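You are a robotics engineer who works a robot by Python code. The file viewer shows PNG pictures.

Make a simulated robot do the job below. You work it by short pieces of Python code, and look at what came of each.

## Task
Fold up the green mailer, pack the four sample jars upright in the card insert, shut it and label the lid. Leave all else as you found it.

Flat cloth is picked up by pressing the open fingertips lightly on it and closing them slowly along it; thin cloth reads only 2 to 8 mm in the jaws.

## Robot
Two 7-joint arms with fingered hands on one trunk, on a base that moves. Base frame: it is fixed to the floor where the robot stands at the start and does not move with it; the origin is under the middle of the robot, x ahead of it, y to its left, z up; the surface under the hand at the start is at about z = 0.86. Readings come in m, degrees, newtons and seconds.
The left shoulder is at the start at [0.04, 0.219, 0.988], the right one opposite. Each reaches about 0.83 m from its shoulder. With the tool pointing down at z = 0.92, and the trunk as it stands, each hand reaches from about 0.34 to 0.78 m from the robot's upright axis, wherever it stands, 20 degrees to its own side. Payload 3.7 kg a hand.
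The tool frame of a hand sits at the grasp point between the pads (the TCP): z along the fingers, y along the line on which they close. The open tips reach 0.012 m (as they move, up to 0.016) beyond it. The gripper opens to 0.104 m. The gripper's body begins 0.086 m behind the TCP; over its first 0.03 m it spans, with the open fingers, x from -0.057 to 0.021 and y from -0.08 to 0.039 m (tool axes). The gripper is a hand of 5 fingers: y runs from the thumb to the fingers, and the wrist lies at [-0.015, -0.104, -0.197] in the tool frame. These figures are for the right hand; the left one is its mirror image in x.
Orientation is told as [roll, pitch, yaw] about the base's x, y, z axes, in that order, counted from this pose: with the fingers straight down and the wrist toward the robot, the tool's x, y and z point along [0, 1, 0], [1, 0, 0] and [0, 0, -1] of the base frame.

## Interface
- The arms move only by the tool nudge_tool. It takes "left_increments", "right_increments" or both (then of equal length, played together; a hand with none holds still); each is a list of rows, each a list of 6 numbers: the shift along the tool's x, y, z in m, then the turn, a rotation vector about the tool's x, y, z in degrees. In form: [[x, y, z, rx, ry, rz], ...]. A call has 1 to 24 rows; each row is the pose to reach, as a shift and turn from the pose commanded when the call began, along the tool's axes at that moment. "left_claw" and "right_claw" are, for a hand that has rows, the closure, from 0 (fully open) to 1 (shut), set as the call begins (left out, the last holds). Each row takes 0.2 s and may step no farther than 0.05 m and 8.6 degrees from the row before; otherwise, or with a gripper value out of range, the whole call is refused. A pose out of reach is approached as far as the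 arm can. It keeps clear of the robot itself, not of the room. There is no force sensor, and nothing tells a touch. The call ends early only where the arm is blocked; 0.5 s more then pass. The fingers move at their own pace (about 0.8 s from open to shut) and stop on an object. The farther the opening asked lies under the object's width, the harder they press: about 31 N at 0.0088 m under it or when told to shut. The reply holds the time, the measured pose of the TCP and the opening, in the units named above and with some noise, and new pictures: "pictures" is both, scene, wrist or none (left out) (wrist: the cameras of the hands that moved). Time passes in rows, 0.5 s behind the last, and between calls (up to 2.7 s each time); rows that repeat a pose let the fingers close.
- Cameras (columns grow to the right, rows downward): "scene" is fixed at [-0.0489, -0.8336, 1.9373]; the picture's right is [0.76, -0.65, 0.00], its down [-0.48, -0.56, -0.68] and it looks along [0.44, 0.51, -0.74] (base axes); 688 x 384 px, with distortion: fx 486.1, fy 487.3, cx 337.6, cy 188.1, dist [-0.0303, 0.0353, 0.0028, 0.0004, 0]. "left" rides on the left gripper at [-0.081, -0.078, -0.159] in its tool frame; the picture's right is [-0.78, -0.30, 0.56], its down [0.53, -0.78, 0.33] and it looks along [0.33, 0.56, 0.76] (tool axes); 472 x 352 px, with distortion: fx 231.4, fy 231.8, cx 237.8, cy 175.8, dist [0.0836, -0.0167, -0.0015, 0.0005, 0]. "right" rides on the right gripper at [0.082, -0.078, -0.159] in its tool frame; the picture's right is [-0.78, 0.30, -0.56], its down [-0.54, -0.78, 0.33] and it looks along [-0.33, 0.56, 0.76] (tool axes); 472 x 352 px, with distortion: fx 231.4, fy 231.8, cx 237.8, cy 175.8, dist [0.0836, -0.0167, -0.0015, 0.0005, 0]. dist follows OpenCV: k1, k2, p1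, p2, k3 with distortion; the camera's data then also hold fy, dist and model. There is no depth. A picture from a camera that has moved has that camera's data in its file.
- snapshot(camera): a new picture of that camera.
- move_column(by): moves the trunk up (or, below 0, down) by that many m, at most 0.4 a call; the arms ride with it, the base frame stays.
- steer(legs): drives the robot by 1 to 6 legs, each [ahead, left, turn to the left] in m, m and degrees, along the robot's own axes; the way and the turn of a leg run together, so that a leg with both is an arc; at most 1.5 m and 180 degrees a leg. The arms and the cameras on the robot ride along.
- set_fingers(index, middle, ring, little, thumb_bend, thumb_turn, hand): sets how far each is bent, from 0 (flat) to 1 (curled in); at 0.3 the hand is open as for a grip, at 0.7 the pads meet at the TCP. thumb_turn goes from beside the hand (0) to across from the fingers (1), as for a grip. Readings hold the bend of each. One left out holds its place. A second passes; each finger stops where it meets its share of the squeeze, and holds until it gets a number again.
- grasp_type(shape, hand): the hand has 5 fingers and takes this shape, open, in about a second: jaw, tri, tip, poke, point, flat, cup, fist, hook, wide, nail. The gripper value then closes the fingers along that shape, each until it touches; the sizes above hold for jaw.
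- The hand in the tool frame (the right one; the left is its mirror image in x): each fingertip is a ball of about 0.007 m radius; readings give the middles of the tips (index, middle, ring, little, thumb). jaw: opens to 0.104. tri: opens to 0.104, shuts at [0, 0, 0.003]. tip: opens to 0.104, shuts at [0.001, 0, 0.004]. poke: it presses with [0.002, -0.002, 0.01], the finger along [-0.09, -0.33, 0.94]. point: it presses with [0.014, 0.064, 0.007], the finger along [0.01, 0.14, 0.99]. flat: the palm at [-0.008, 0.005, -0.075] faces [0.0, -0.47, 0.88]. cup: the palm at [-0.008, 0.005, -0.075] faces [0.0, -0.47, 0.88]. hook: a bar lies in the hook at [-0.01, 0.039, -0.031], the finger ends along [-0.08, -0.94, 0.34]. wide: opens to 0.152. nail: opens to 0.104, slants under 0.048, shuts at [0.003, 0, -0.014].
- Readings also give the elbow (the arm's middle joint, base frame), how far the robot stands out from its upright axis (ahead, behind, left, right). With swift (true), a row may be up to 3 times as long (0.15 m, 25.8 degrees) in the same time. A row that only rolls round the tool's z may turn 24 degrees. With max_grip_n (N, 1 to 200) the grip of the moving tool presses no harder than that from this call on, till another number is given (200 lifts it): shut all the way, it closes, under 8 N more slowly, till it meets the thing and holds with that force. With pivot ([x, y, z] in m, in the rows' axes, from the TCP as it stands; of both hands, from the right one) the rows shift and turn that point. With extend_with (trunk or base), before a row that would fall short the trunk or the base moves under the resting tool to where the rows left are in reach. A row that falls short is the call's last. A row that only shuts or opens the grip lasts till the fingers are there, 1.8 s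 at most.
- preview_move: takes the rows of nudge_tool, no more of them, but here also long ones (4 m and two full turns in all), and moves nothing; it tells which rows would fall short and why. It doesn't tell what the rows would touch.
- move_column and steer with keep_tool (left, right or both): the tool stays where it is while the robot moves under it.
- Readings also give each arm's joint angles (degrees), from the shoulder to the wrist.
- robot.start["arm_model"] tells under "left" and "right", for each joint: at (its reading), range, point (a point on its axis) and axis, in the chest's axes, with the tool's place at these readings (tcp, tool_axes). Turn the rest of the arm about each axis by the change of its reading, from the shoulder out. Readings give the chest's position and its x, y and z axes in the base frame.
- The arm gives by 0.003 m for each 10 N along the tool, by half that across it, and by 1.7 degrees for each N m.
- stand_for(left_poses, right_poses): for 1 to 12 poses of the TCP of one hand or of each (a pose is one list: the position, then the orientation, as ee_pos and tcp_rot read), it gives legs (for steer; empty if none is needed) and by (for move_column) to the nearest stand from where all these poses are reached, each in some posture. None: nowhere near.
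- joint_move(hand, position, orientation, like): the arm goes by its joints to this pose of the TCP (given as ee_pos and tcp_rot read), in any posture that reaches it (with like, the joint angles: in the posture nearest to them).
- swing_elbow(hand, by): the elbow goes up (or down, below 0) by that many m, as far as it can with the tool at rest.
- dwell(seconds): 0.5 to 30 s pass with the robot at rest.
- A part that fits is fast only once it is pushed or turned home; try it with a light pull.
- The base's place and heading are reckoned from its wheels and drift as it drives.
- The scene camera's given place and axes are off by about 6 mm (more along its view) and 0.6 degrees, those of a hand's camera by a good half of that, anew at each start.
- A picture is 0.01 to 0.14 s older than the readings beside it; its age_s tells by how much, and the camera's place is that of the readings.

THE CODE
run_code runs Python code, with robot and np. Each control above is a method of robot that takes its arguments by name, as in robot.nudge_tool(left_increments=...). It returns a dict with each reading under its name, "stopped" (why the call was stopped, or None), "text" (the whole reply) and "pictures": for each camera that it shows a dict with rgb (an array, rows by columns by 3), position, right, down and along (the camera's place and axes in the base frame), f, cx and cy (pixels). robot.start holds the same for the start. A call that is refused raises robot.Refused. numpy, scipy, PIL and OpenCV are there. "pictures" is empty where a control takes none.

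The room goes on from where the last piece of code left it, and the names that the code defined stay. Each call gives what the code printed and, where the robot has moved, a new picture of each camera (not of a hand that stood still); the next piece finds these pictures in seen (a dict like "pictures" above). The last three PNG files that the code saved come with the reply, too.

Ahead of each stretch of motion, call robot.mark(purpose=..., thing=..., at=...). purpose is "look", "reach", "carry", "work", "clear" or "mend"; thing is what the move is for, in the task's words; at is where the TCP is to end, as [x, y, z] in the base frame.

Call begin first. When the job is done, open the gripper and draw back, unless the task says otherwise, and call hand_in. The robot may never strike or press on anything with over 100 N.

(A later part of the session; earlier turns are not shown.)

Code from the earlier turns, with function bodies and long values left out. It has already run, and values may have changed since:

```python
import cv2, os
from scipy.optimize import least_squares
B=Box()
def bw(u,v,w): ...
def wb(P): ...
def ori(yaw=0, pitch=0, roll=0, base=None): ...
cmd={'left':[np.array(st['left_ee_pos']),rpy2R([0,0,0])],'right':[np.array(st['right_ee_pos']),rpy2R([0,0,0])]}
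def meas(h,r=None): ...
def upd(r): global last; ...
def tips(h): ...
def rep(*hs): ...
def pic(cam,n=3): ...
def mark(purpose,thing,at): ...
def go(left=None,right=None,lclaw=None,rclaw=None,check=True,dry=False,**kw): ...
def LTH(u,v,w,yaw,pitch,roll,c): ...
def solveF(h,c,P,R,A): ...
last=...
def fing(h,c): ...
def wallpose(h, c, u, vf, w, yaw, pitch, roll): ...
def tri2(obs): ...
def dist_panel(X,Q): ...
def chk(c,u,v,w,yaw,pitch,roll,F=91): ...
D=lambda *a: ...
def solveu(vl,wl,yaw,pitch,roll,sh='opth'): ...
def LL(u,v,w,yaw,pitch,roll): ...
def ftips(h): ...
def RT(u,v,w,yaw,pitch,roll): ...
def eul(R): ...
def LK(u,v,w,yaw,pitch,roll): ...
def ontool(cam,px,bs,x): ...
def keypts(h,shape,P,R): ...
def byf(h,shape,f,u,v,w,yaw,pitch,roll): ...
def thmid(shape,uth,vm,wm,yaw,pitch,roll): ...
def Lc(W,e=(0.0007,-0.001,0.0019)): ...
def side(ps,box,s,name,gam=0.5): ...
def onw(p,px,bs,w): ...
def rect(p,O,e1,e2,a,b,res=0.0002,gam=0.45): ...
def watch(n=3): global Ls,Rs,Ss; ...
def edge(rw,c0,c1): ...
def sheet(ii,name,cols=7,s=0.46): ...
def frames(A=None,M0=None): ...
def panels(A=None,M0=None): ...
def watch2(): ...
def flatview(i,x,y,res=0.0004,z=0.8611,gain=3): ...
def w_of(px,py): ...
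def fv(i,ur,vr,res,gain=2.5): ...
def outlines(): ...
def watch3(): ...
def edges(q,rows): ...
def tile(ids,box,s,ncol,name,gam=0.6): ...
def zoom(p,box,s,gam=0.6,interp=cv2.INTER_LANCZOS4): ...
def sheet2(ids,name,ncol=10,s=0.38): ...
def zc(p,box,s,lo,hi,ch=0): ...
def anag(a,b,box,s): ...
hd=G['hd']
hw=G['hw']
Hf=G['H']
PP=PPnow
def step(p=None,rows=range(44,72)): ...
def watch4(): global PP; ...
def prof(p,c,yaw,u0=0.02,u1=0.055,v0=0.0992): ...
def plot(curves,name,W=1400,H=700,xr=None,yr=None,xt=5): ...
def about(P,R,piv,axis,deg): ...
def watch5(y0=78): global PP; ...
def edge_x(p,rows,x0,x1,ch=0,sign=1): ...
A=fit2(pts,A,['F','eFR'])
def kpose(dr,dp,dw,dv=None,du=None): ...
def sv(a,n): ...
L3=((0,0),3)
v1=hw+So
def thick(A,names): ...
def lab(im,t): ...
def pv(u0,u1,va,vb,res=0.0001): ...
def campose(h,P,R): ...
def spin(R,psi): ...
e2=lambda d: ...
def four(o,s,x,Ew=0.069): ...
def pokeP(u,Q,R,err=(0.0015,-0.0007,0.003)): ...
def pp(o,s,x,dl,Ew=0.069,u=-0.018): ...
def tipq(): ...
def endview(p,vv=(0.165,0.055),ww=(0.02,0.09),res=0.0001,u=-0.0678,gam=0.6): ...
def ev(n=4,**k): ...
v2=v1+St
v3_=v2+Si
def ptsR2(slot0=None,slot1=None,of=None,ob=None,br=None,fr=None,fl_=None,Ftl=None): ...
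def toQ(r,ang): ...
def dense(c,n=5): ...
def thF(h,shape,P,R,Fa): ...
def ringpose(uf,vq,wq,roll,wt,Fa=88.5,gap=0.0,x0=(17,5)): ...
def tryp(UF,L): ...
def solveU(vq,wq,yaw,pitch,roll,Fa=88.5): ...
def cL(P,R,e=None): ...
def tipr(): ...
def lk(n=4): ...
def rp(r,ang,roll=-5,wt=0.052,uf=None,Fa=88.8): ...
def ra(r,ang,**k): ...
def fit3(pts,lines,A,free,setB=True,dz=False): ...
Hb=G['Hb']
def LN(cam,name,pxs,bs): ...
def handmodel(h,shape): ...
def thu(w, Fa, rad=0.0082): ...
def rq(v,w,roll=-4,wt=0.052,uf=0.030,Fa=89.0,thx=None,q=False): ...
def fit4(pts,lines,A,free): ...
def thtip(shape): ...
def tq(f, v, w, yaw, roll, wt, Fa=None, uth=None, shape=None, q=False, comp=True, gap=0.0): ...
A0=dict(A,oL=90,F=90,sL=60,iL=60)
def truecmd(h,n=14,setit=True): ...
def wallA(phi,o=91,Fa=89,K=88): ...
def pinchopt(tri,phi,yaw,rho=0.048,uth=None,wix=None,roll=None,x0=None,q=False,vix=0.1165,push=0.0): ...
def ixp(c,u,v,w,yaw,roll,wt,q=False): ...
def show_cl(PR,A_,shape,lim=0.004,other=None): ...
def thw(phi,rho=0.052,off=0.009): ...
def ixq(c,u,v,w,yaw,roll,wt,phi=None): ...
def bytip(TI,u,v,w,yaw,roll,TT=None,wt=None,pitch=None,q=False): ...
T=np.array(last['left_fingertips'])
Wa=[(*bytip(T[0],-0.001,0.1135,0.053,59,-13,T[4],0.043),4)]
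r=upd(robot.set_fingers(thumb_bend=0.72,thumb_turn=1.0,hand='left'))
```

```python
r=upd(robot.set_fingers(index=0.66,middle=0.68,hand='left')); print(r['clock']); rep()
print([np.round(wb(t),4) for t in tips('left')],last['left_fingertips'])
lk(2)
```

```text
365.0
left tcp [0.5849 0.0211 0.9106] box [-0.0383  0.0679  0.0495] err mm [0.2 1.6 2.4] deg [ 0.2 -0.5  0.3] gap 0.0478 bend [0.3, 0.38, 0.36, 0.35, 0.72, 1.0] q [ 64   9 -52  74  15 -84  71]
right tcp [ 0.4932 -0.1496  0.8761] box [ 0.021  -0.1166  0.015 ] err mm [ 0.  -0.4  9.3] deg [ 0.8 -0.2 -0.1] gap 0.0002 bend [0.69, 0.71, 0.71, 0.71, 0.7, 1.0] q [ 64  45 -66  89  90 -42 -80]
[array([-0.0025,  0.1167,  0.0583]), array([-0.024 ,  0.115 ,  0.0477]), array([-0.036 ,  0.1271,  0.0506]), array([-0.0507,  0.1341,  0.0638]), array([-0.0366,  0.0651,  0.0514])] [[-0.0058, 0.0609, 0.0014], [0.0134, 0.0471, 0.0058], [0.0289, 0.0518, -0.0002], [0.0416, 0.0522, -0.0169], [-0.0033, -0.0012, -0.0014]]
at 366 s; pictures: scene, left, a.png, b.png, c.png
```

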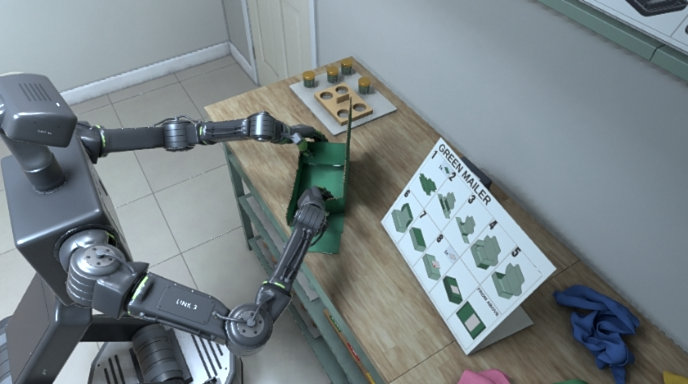

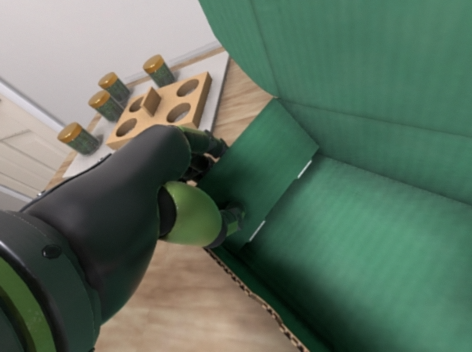

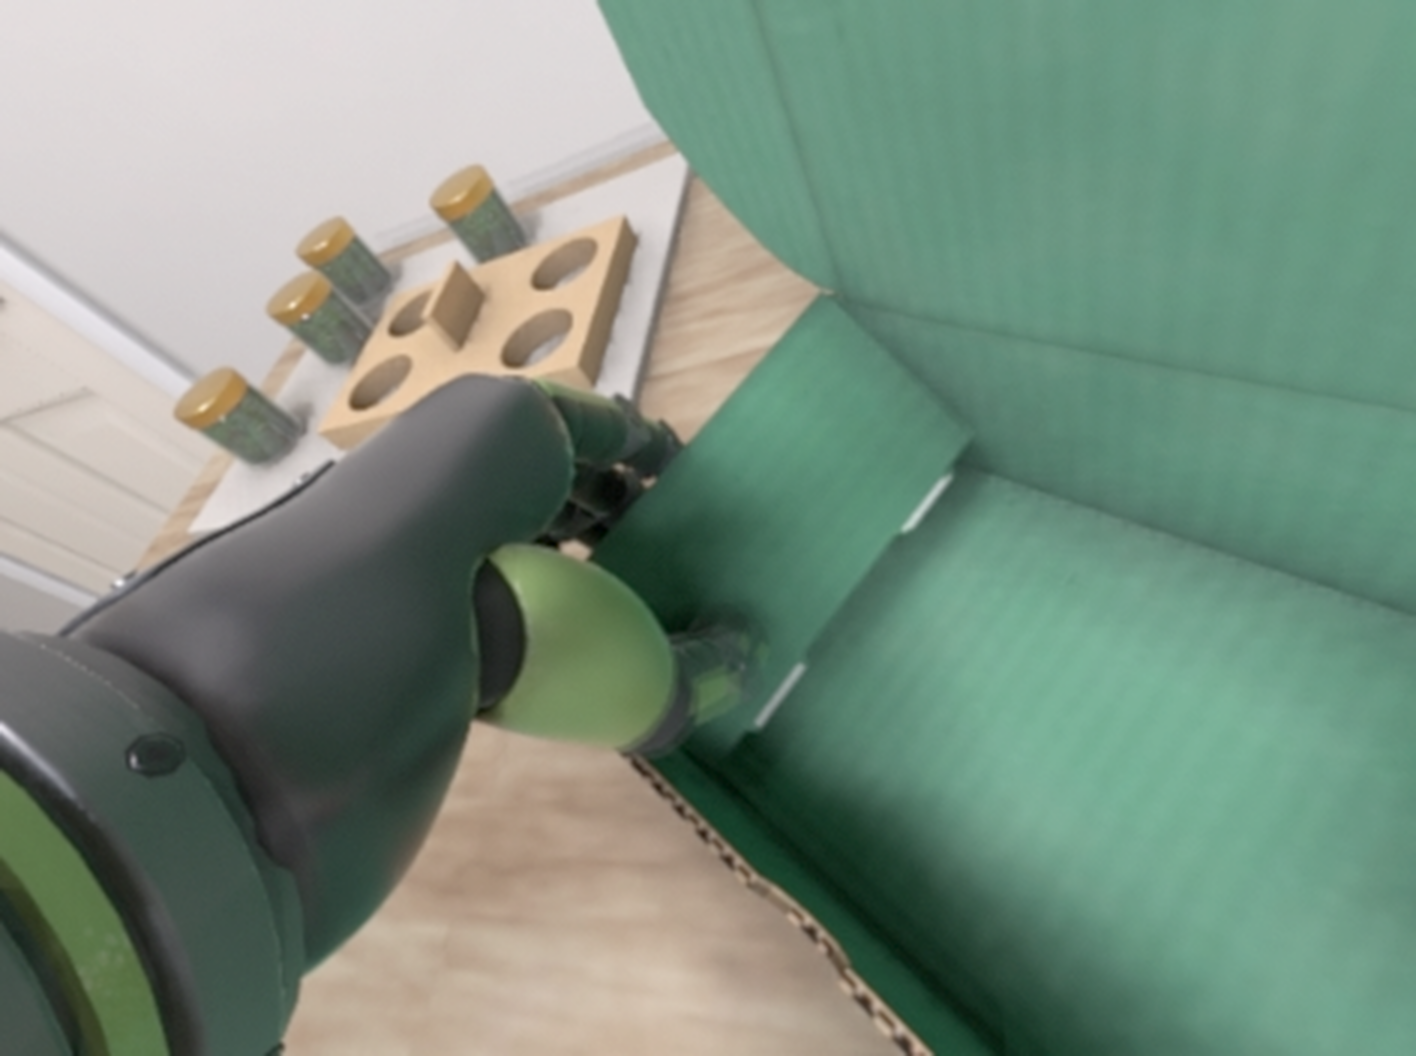

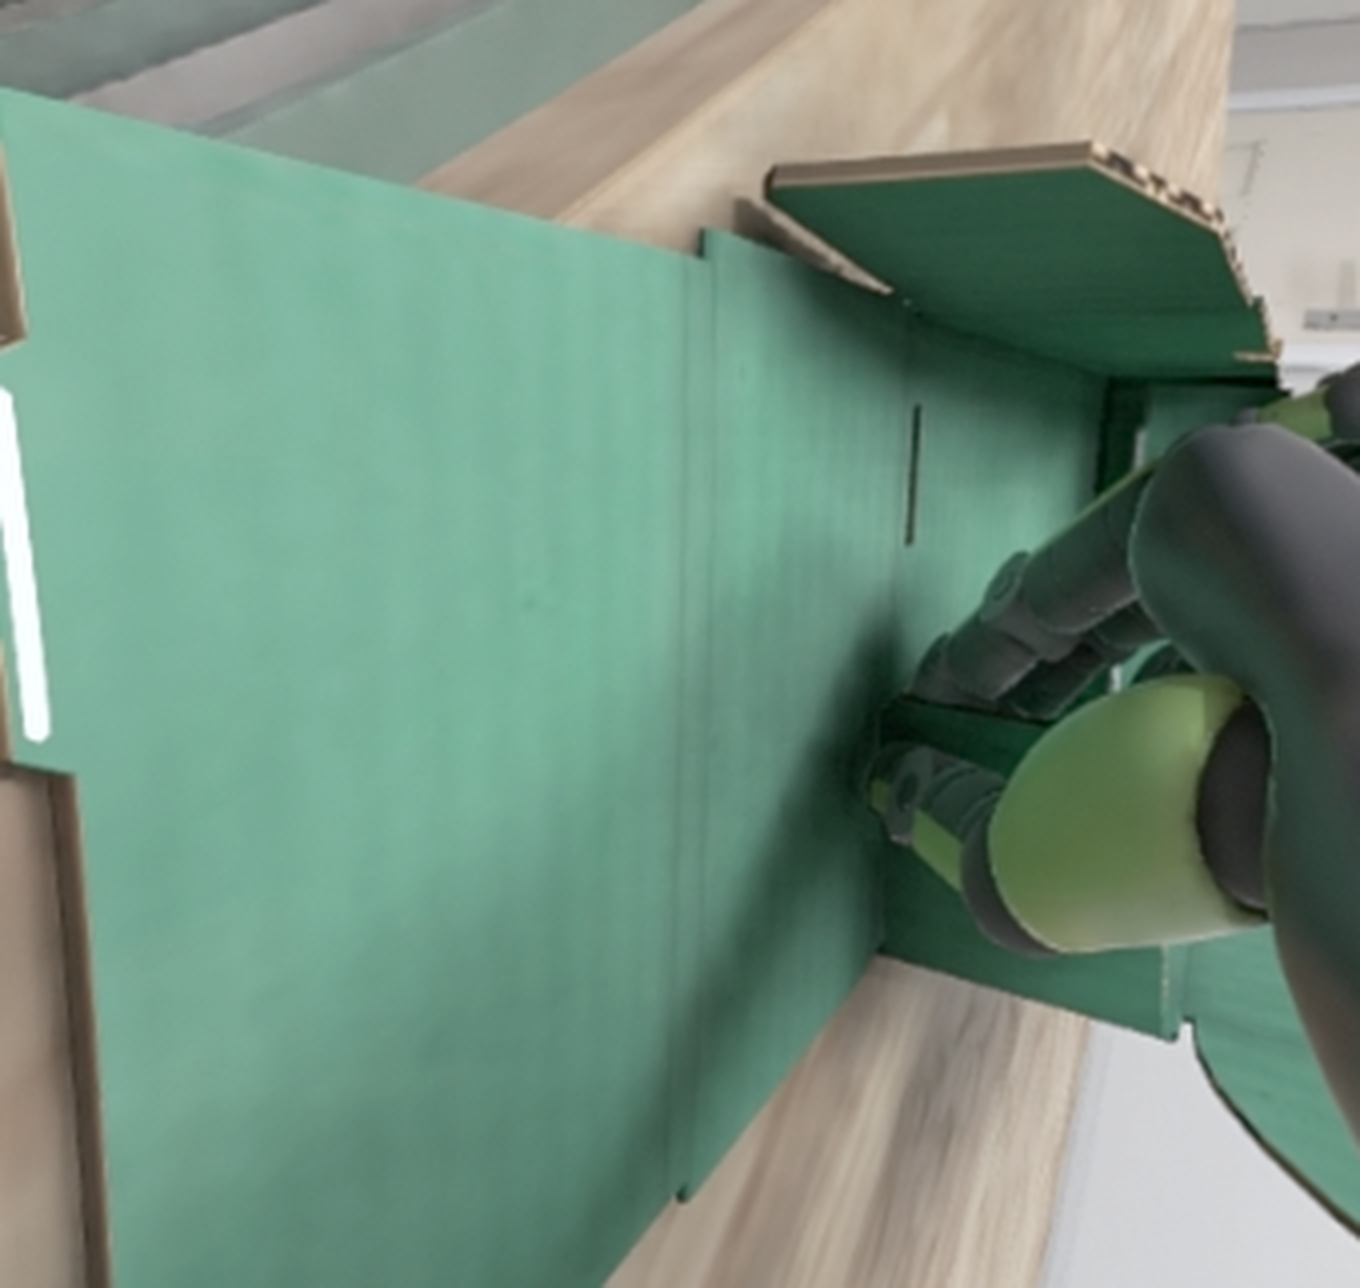

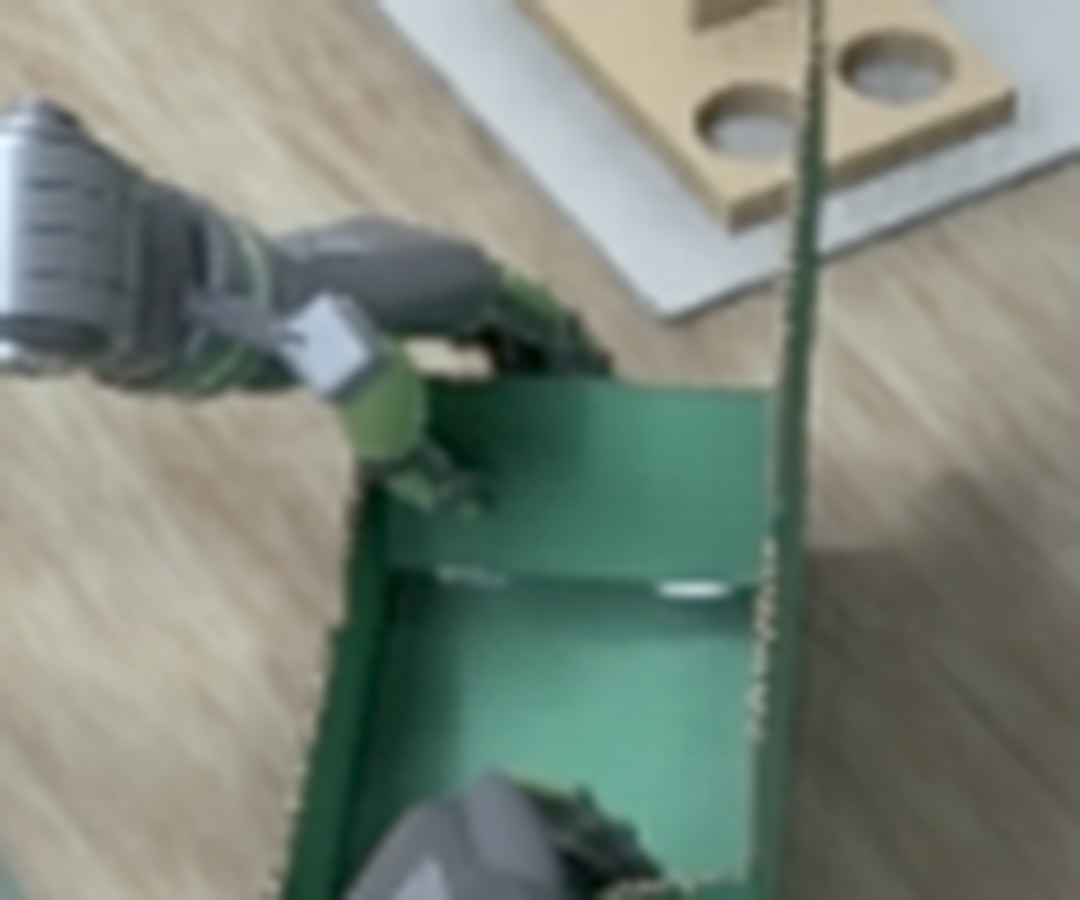

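```python
TT=np.array([-0.004,-0.001,-0.0012])
Wa=[(*bytip(TT,-0.033,0.067,0.038,60,-12,pitch=7),3),(*bytip(TT,-0.027,0.075,0.028,62,-10,pitch=4),4),(*bytip(TT,-0.022,0.083,0.022,64,-9,pitch=2),4)]
mark('work','inner left wall of the green mailer',Wa[-1][0])
go(left=Wa); rep('right')
print([np.round(wb(t),4) for t in tips('left')],last['left_fingertips'])
lk(3)
```

```text
yaw 60 pitch 7.0 tips [[-0.0002, 0.1193, 0.0434], [-0.022, 0.1172, 0.0335], [-0.034, 0.1292, 0.0367], [-0.0484, 0.136, 0.0503], [-0.0337, 0.0672, 0.038]]
yaw 62 pitch 4.0 tips [[0.004, 0.1286, 0.0301], [-0.0182, 0.1255, 0.0215], [-0.0305, 0.137, 0.025], [-0.0444, 0.1438, 0.0392], [-0.0277, 0.0752, 0.0281]]
yaw 64 pitch 2.0 tips [[0.0071, 0.1377, 0.0219], [-0.0152, 0.1336, 0.014], [-0.0278, 0.1448, 0.0177], [-0.0415, 0.1513, 0.0322], [-0.0227, 0.0831, 0.0221]]
left tcp [0.6042 0.0219 0.8854] box [-0.0255  0.0823  0.0243] err mm [ 1.4 -3.8  3.6] deg [ 0.2 -0.4 -0.4] gap 0.0438 bend [0.32, 0.47, 0.35, 0.35, 0.75, 1.0] q [ 67   3 -52  58  16 -82  69]
right tcp [ 0.494  -0.1481  0.8755] box [ 0.0205 -0.115   0.0144] err mm [-0.5  1.2  8.7] deg [ 1.  -0.1 -0.1] gap 0.0002 bend [0.69, 0.71, 0.71, 0.71, 0.7, 1.0] q [ 64  44 -67  89  90 -42 -80]
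[array([0.0102, 0.1327, 0.0302]), array([-0.0248,  0.1195,  0.0129]), array([-0.028 ,  0.1416,  0.022 ]), array([-0.0417,  0.1482,  0.0364]), array([-0.0227,  0.0825,  0.0279])] [[-0.01, 0.0612, -0.0017], [0.0178, 0.0331, 0.0101], [0.0289, 0.0518, -0.0002], [0.0416, 0.0522, -0.0169], [-0.003, 0.0016, -0.0031]]
at 368 s; pictures: scene, left, a.png, b.png, c.png
```

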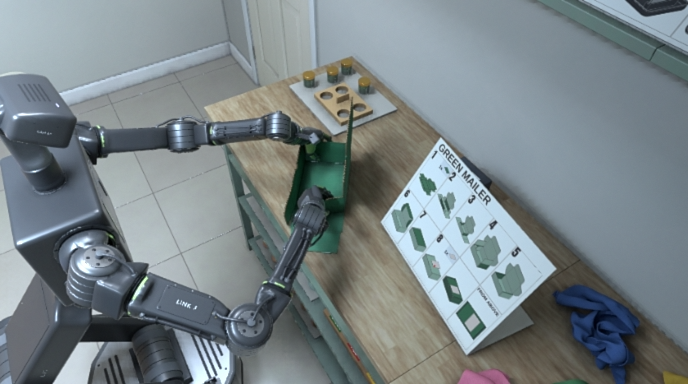

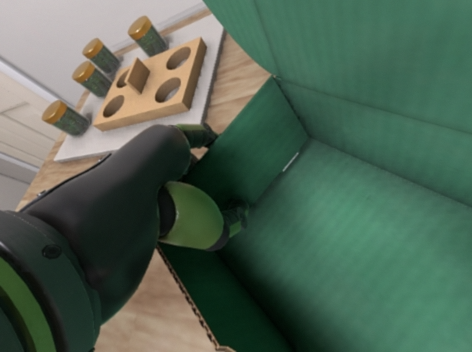

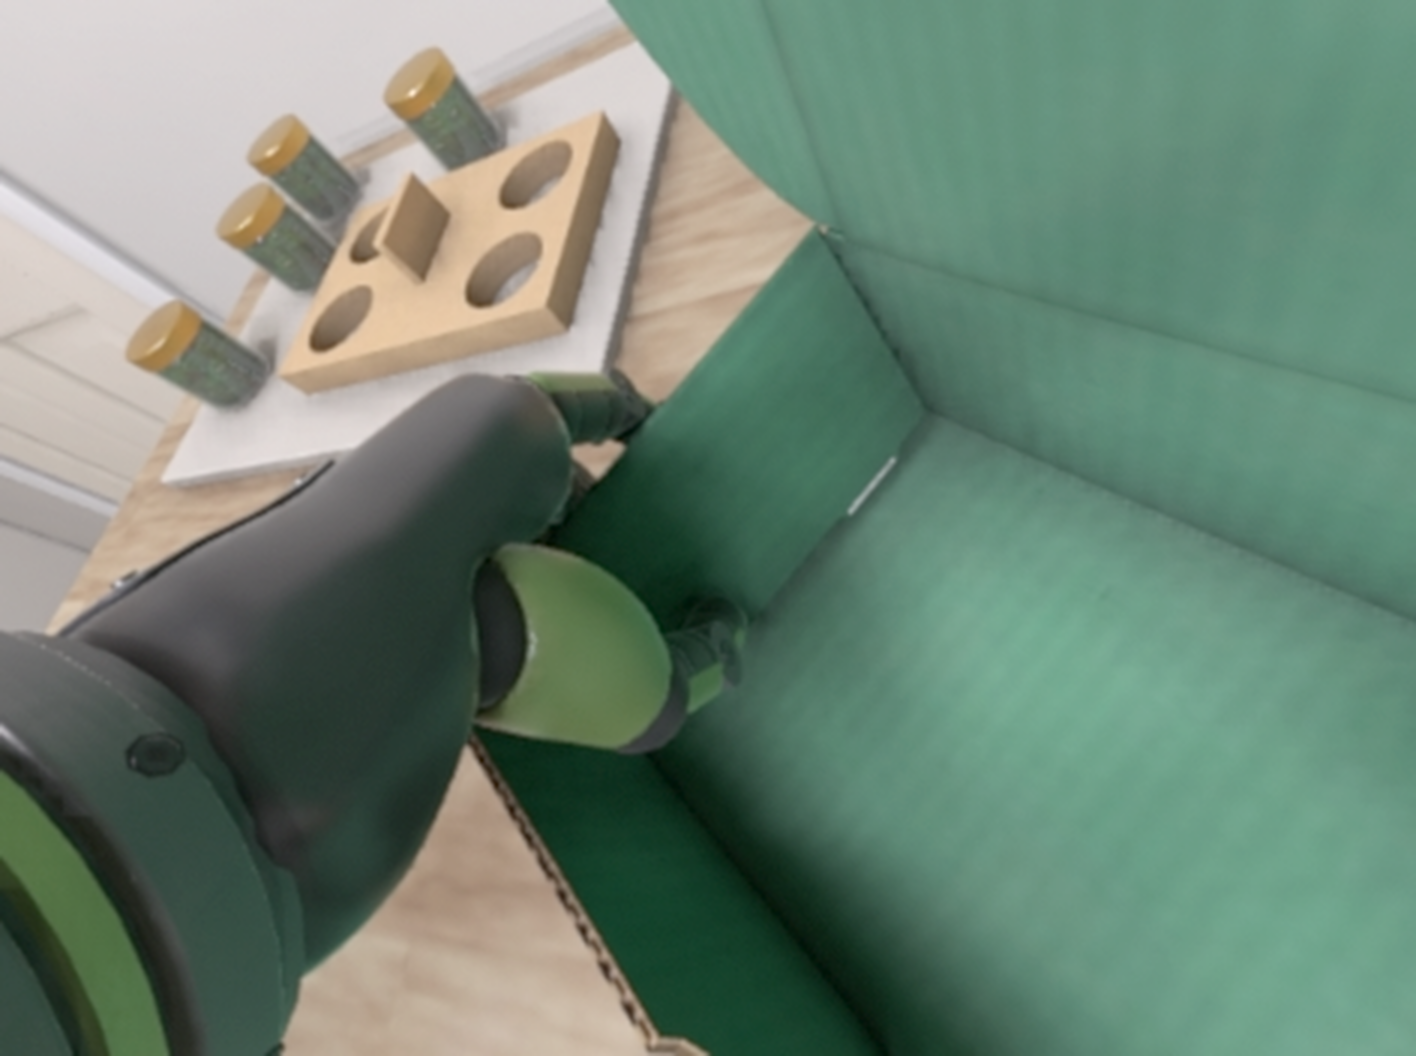

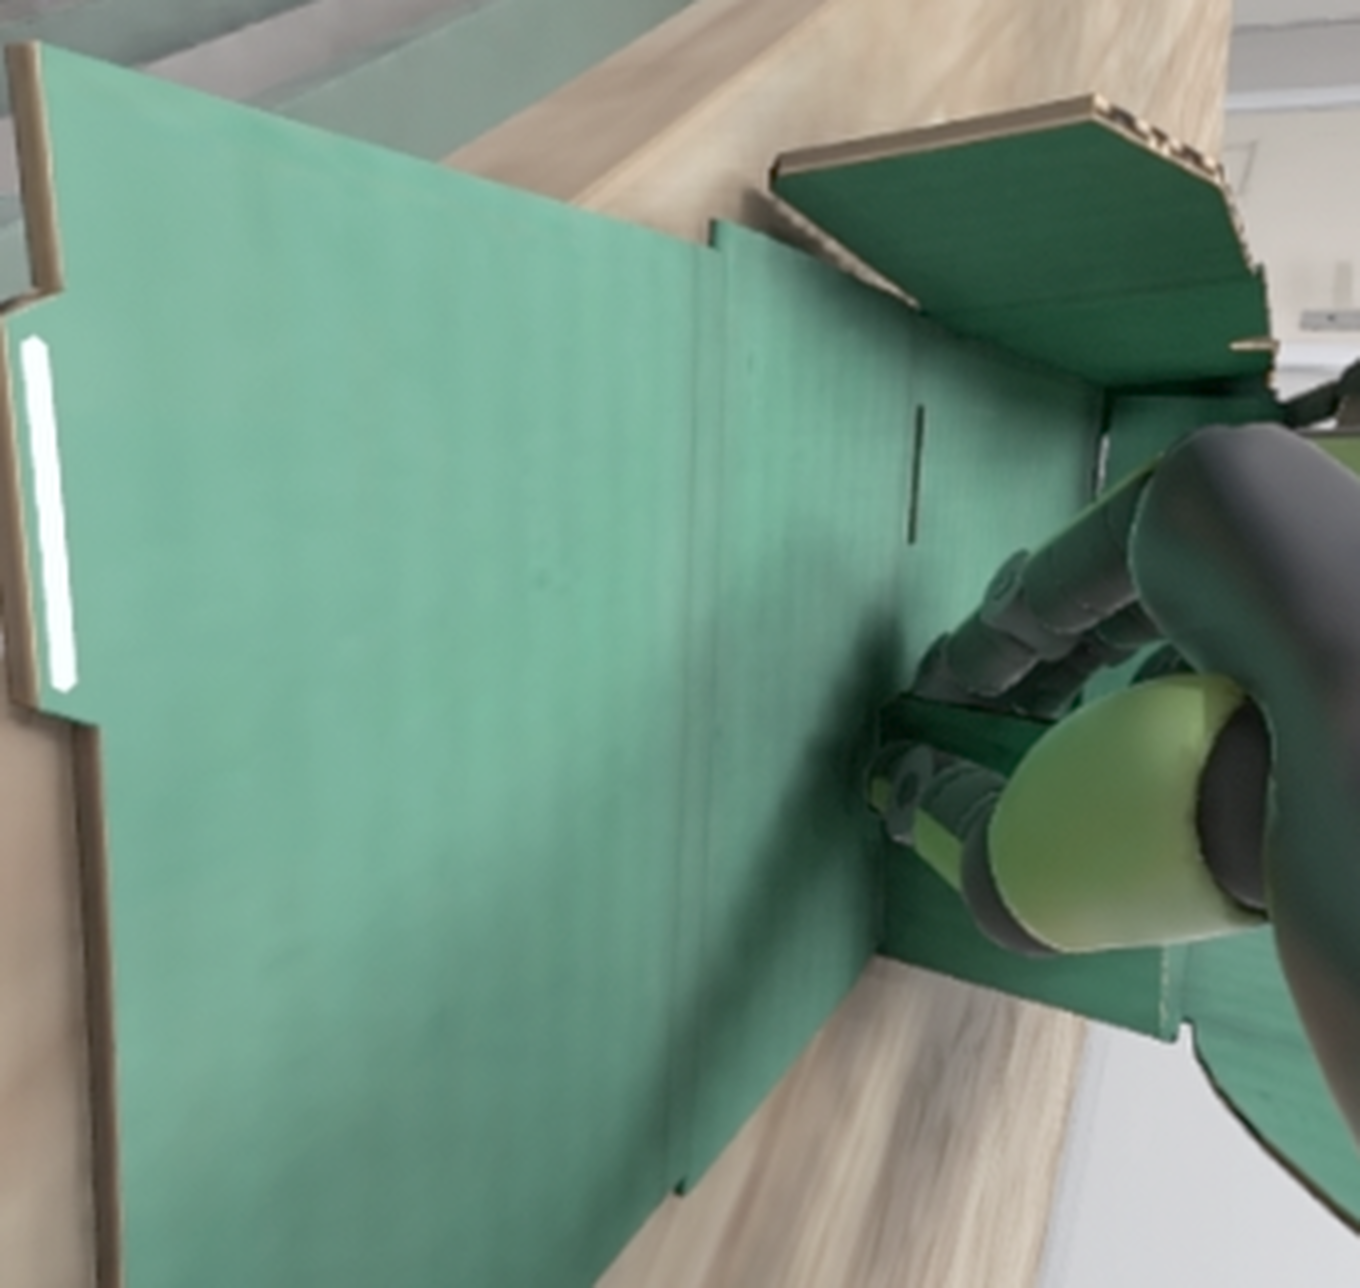

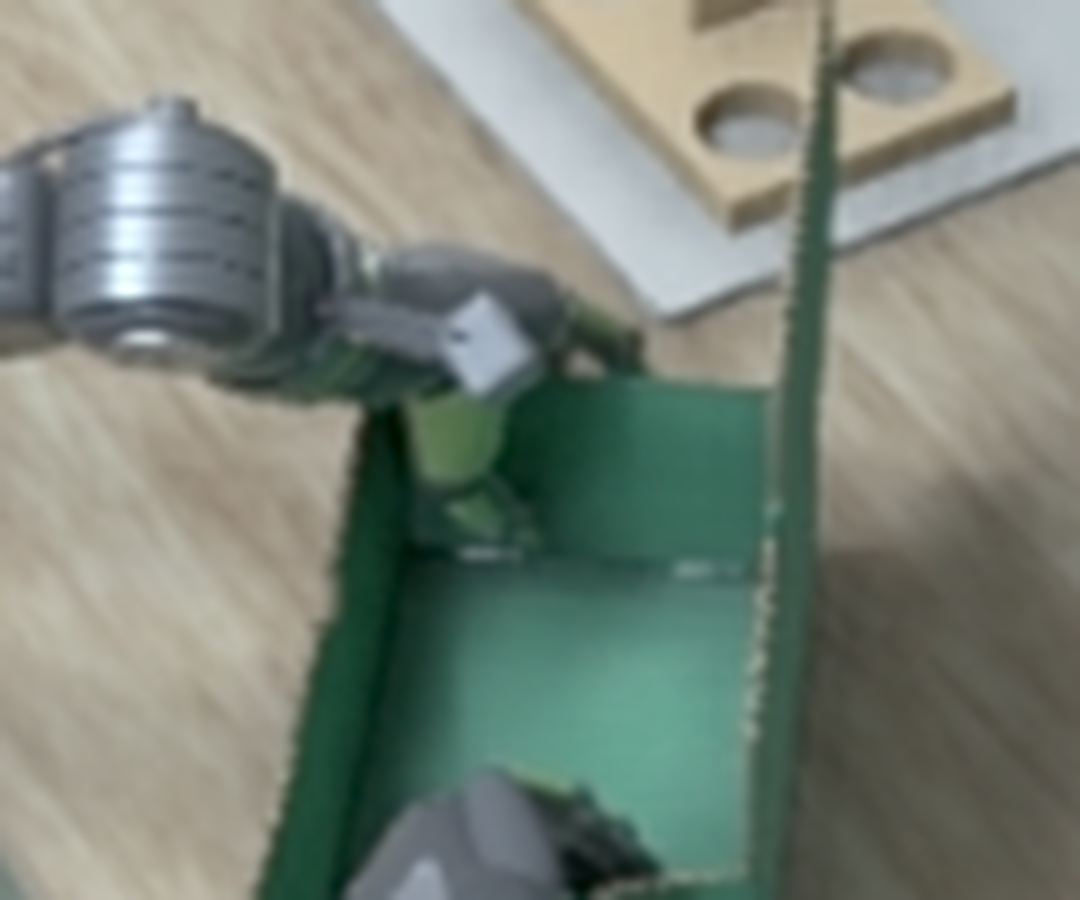

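```python
PP['left']=pic('left',5)
sv(zoom(PP['left'],(230,60,350,220),8,0.5),'a.png')
sv(zoom(PP['right'],(260,100,340,170),14,0.45),'b.png')
ZL=((230,60),8)
```

```text
at 368 s; pictures: a.png, b.png
```

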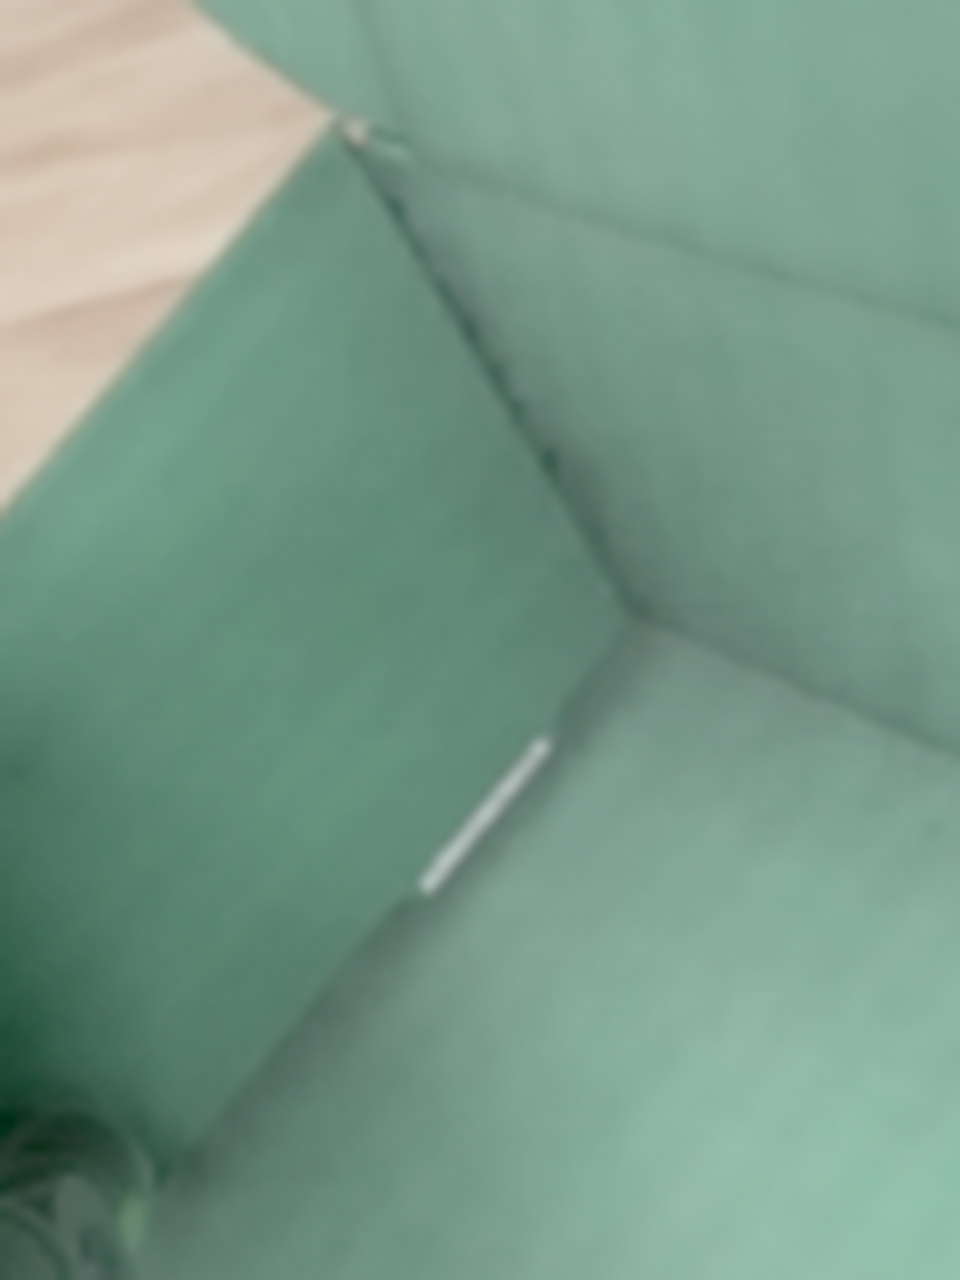

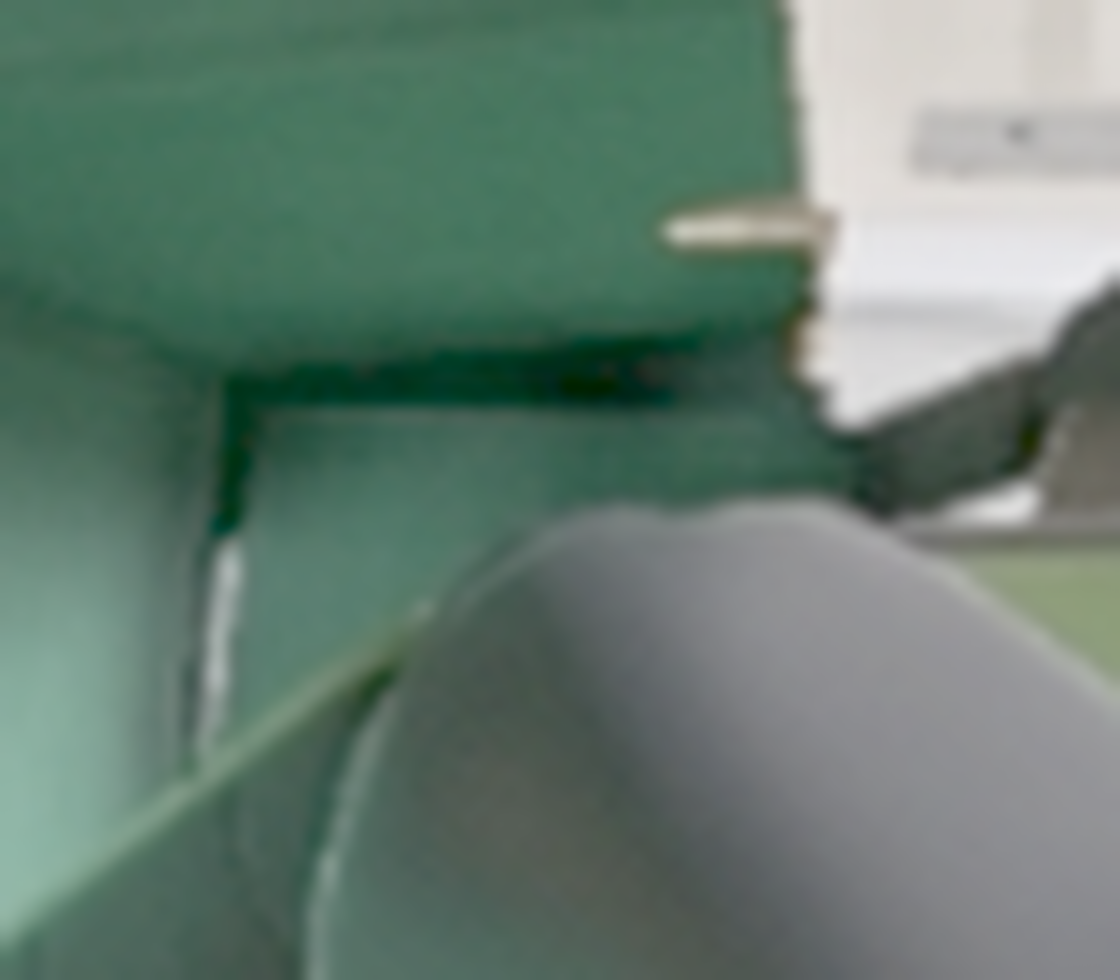

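```python
ptsL=[('left','iL',0.0652,v3_,-0.003,(628,615),ZL),('left','iL',0.0678,v2,-0.003,(337,125),ZL),('left','iL',0.053,v3_,-0.003,(572,690),ZL),('left','iL',0.023,v3_,-0.003,(405,903),ZL),
      ('left','lid',hd+Hb,0.0965,0,(415,158),ZL),('left','F',-hd-Hf,0.011,-0.0015,(652,1043),L3)]
lines=[LN('left','Kbot',[(700,642),(950,752)],ZL),LN('left','Kbot',[(1400,618)],L3),LN('left','Ktop',[(600,218),(950,322)],ZL),LN('left','Ktop',[(1400,397)],L3),LN('left','Ftop',[(485,760),(630,1005)],L3),LN('left','Fbot_in',[(670,780),(880,1045)],L3),LN('left','flapL',[(766,10),(815,170)],L3),
       ('left','iL',(-0.06,v2,-0.003),(0.06,v2,-0.003),[(570,510),(700,365)],L3),('left','iL',(-0.06,v3_,-0.003),(0.06,v3_,-0.003),[(200,1140),(330,985)],ZL)]
c0,y0=B.c.copy(),B.yaw
for s_ in (70,85):
    A2=fit4(ptsL,lines,dict(A0,sL=s_,iL=85,oL=90,F=84),['F','K','oL','iL']); cL_,yL_=B.c.copy(),B.yaw
    M=frames(A2)['iL']; print(wb(c0),'foot',np.round(wb((M@np.array([0,v3_+0.0029,-0.0015,1]))[:3]),4),'hinge',np.round(wb((M@np.array([0,v2,-0.0015,1]))[:3]),4),'slope',A2['oL']+A2['sL']+A2['iL']-180, 'tips',[np.round(wb(t),4) for t in tips('left')[[0,1,4]]])
    B.c,B.yaw=c0.copy(),y0
```

```text
d [1.7 2.2] -0.65 dz 3.2 {'F': 82.5, 'K': 90.7, 'oL': 86.9, 'iL': 92.3} res [1.6 0.5 0.7 0.9 1.4 0. ] [-0.4 -0.3 -0.7  0.2  0.1  0.4  0.1 -0.   0.6  0.  -0.4 -0.9 -0.6  0.4
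  0.2  0.2] B [ 0.5643 -0.0514  0.8643] -46.72
[ 0.00046164 -0.00272149  0.        ] foot [-0.      0.0809  0.0049] hinge [-0.      0.1053  0.069 ] slope 69.21740844704965 tips [array([0.0092, 0.1301, 0.0302]), array([-0.0257,  0.1165,  0.0129]), array([-0.0231,  0.0796,  0.0279])]
d [1.4 1.9] -0.8 dz 3.6 {'F': 82.6, 'K': 91.1, 'oL': 85.3, 'iL': 78.4} res [1.6 1.1 0.8 0.9 1.2 0. ] [-0.8 -0.6 -0.9  0.1  0.1  0.5 -0.1  0.   0.5  0.1 -0.3 -1.  -0.5  0.3
  0.3  0.2] B [ 0.564  -0.0517  0.8647] -46.87
[ 0.00042325 -0.00236844  0.        ] foot [0.     0.0819 0.0036] hinge [0.     0.1068 0.0674] slope 68.62989947087277 tips [array([0.0088, 0.1305, 0.0302]), array([-0.0261,  0.1168,  0.0129]), array([-0.0234,  0.0799,  0.0279])]
at 368 s; pictures: none, as the robot has not moved
```

```python
def mixed(h,cs):
    o={}
    base=handmodel(h,0.5)
    for k in base:
        o[k]=handmodel(h,float(cs[k]))[k].copy() if k in cs else base[k].copy()
    T=np.array(last[h+'_fingertips'])
    for i,k in enumerate(('index','middle','ring','little','thumb')):
        v=o[k]; s=np.linspace(0,1,len(v))**1.5; v[:,:3]+=s[:,None]*(T[i]-v[-1,:3])
    return o
def xsec(hm,P,R,A_,name='a.png',side=1,keys=('index','middle','ring','thumb','palm')):
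    S=9000; im=np.full((int(0.13*S),int(0.14*S),3),255,np.uint8)
    f=lambda v,w:(int((0.17-side*v)*S),int((0.12-w)*S))
    cols={'index':(255,0,0),'middle':(0,150,0),'ring':(0,0,255),'little':(150,0,150),'thumb':(200,120,0),'palm':(120,120,120)}
    for k in keys:
        for q in hm[k]:
            x=wb(P+R@q[:3]); cv2.circle(im,f(x[1],x[2]),int(q[3]*S),cols[k],1,cv2.LINE_AA)
    fr=frames(A_); sfx='L' if side>0 else 'R'
    for n,(a,b) in {'base':(0.03,hw),'o'+sfx:(hw,v1),'s'+sfx:(v1,v2),'i'+sfx:(v2,v3_+0.0029)}.items():
        Q=[wb((fr[n]@np.array([0,side*y,z,1]))[:3]) for y,z in ((a,0),(b,0),(b,-0.003),(a,-0.003))]
        cv2.polylines(im,[np.array([f(q[1],q[2]) for q in Q])],True,(0,0,0),1,cv2.LINE_AA)
    cv2.rectangle(im,f(side*0.1022,0.0025),f(side*0.1052,0.0635),(0,160,160),1)
    sv(im,name)
B.c=np.array([0.5640,-0.0520,0.8611]); B.yaw=-46.75
hm=mixed('left',dict(index=0.05,middle=0.45,ring=0.13,little=0.1,thumb=1.0))
xsec(hm,*meas('left'),dict(A,oL=87.5,sL=76,iL=86))
print(eul(meas('left')[1]))
```

```text
[64.2  2.4 -9.3]
at 368 s; pictures: a.png
```

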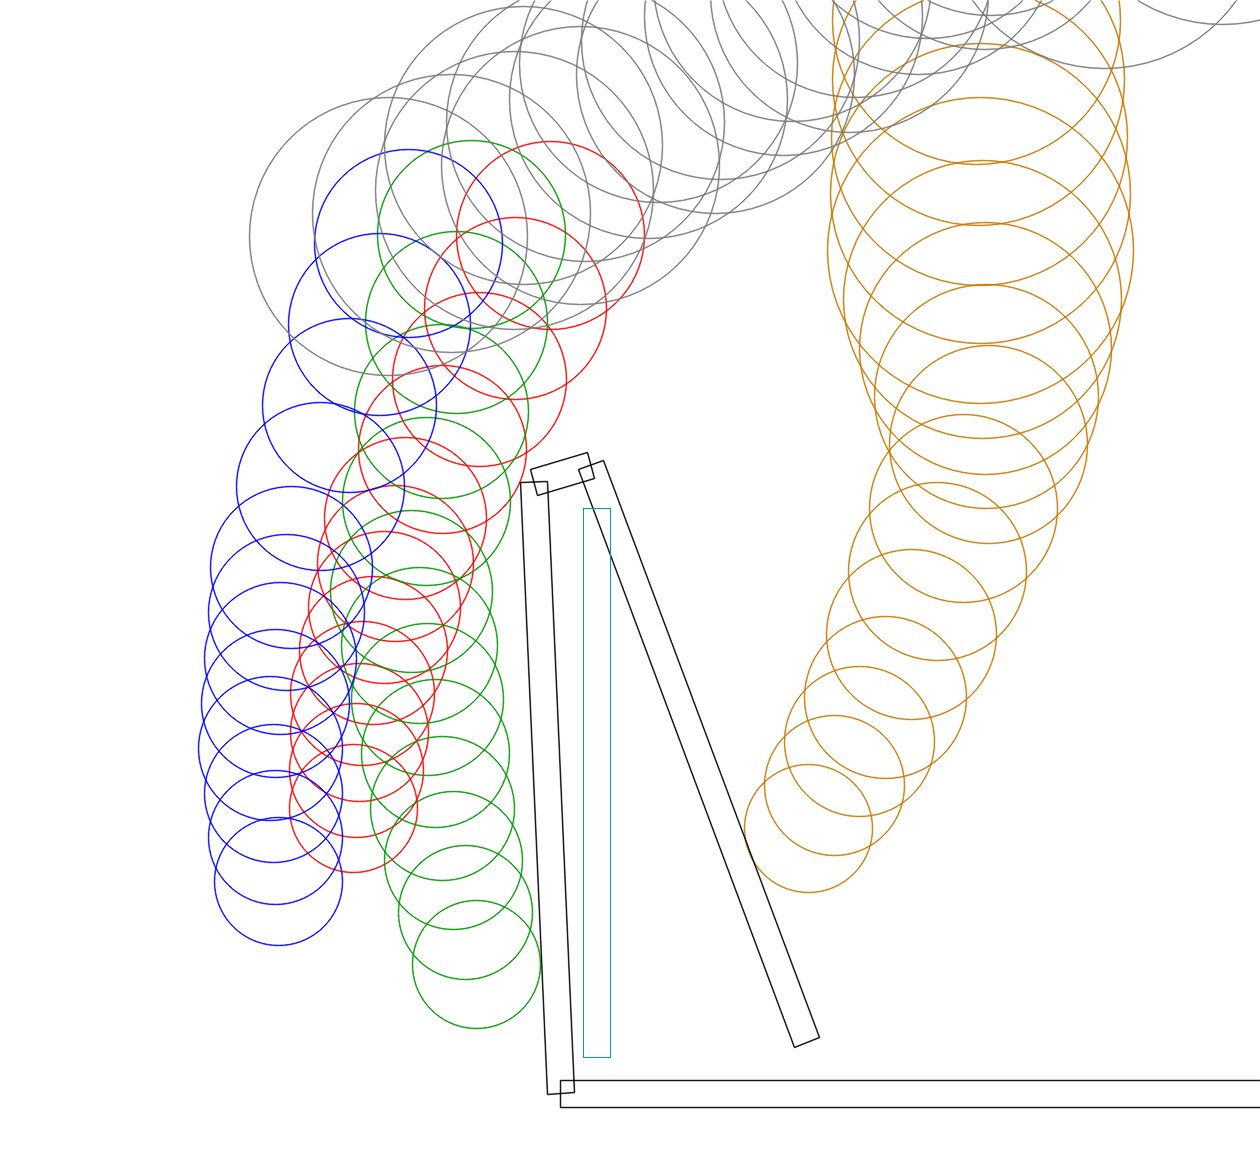

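```python
P0_=PP['left']
P,R=cmd['left']
mark('work','inner left wall of the green mailer',P+D(0,0.004,0.001))
go(left=[(P+D(0.001,0.004,0.001),R,3)]); rep('right')
print([np.round(wb(t),4) for t in tips('left')],last['left_fingertips'])
lk(4)
sv(zoom(PP['left'],(230,60,350,220),8,0.5),'c.png')
sv(zoom(PP['right'],(260,100,340,170),14,0.45),'b.png')
```

```text
left tcp [0.6073 0.0231 0.8845] box [-0.025   0.083   0.0234] err mm [ 1.7 -4.7  1.7] deg [ 0.  -0.2 -0.6] gap 0.044 bend [0.32, 0.47, 0.35, 0.35, 0.76, 1.0] q [ 68   2 -51  57  17 -82  69]
right tcp [ 0.4942 -0.1482  0.8754] box [ 0.0222 -0.1168  0.0143] err mm [-0.3  1.2  8.6] deg [ 1.2 -0.2 -0.1] gap 0.0002 bend [0.68, 0.71, 0.71, 0.71, 0.7, 1.0] q [ 64  44 -67  89  90 -42 -80]
[array([0.0103, 0.1337, 0.0289]), array([-0.0247,  0.1179,  0.0111]), array([-0.028 ,  0.1422,  0.0209]), array([-0.0417,  0.1487,  0.0353]), array([-0.0212,  0.0828,  0.0266])] [[-0.01, 0.0612, -0.0017], [0.0169, 0.0311, 0.0109], [0.0289, 0.0518, -0.0002], [0.0416, 0.0522, -0.0169], [-0.004, 0.0016, -0.0025]]
at 369 s; pictures: scene, left, a.png, c.png, b.png
```

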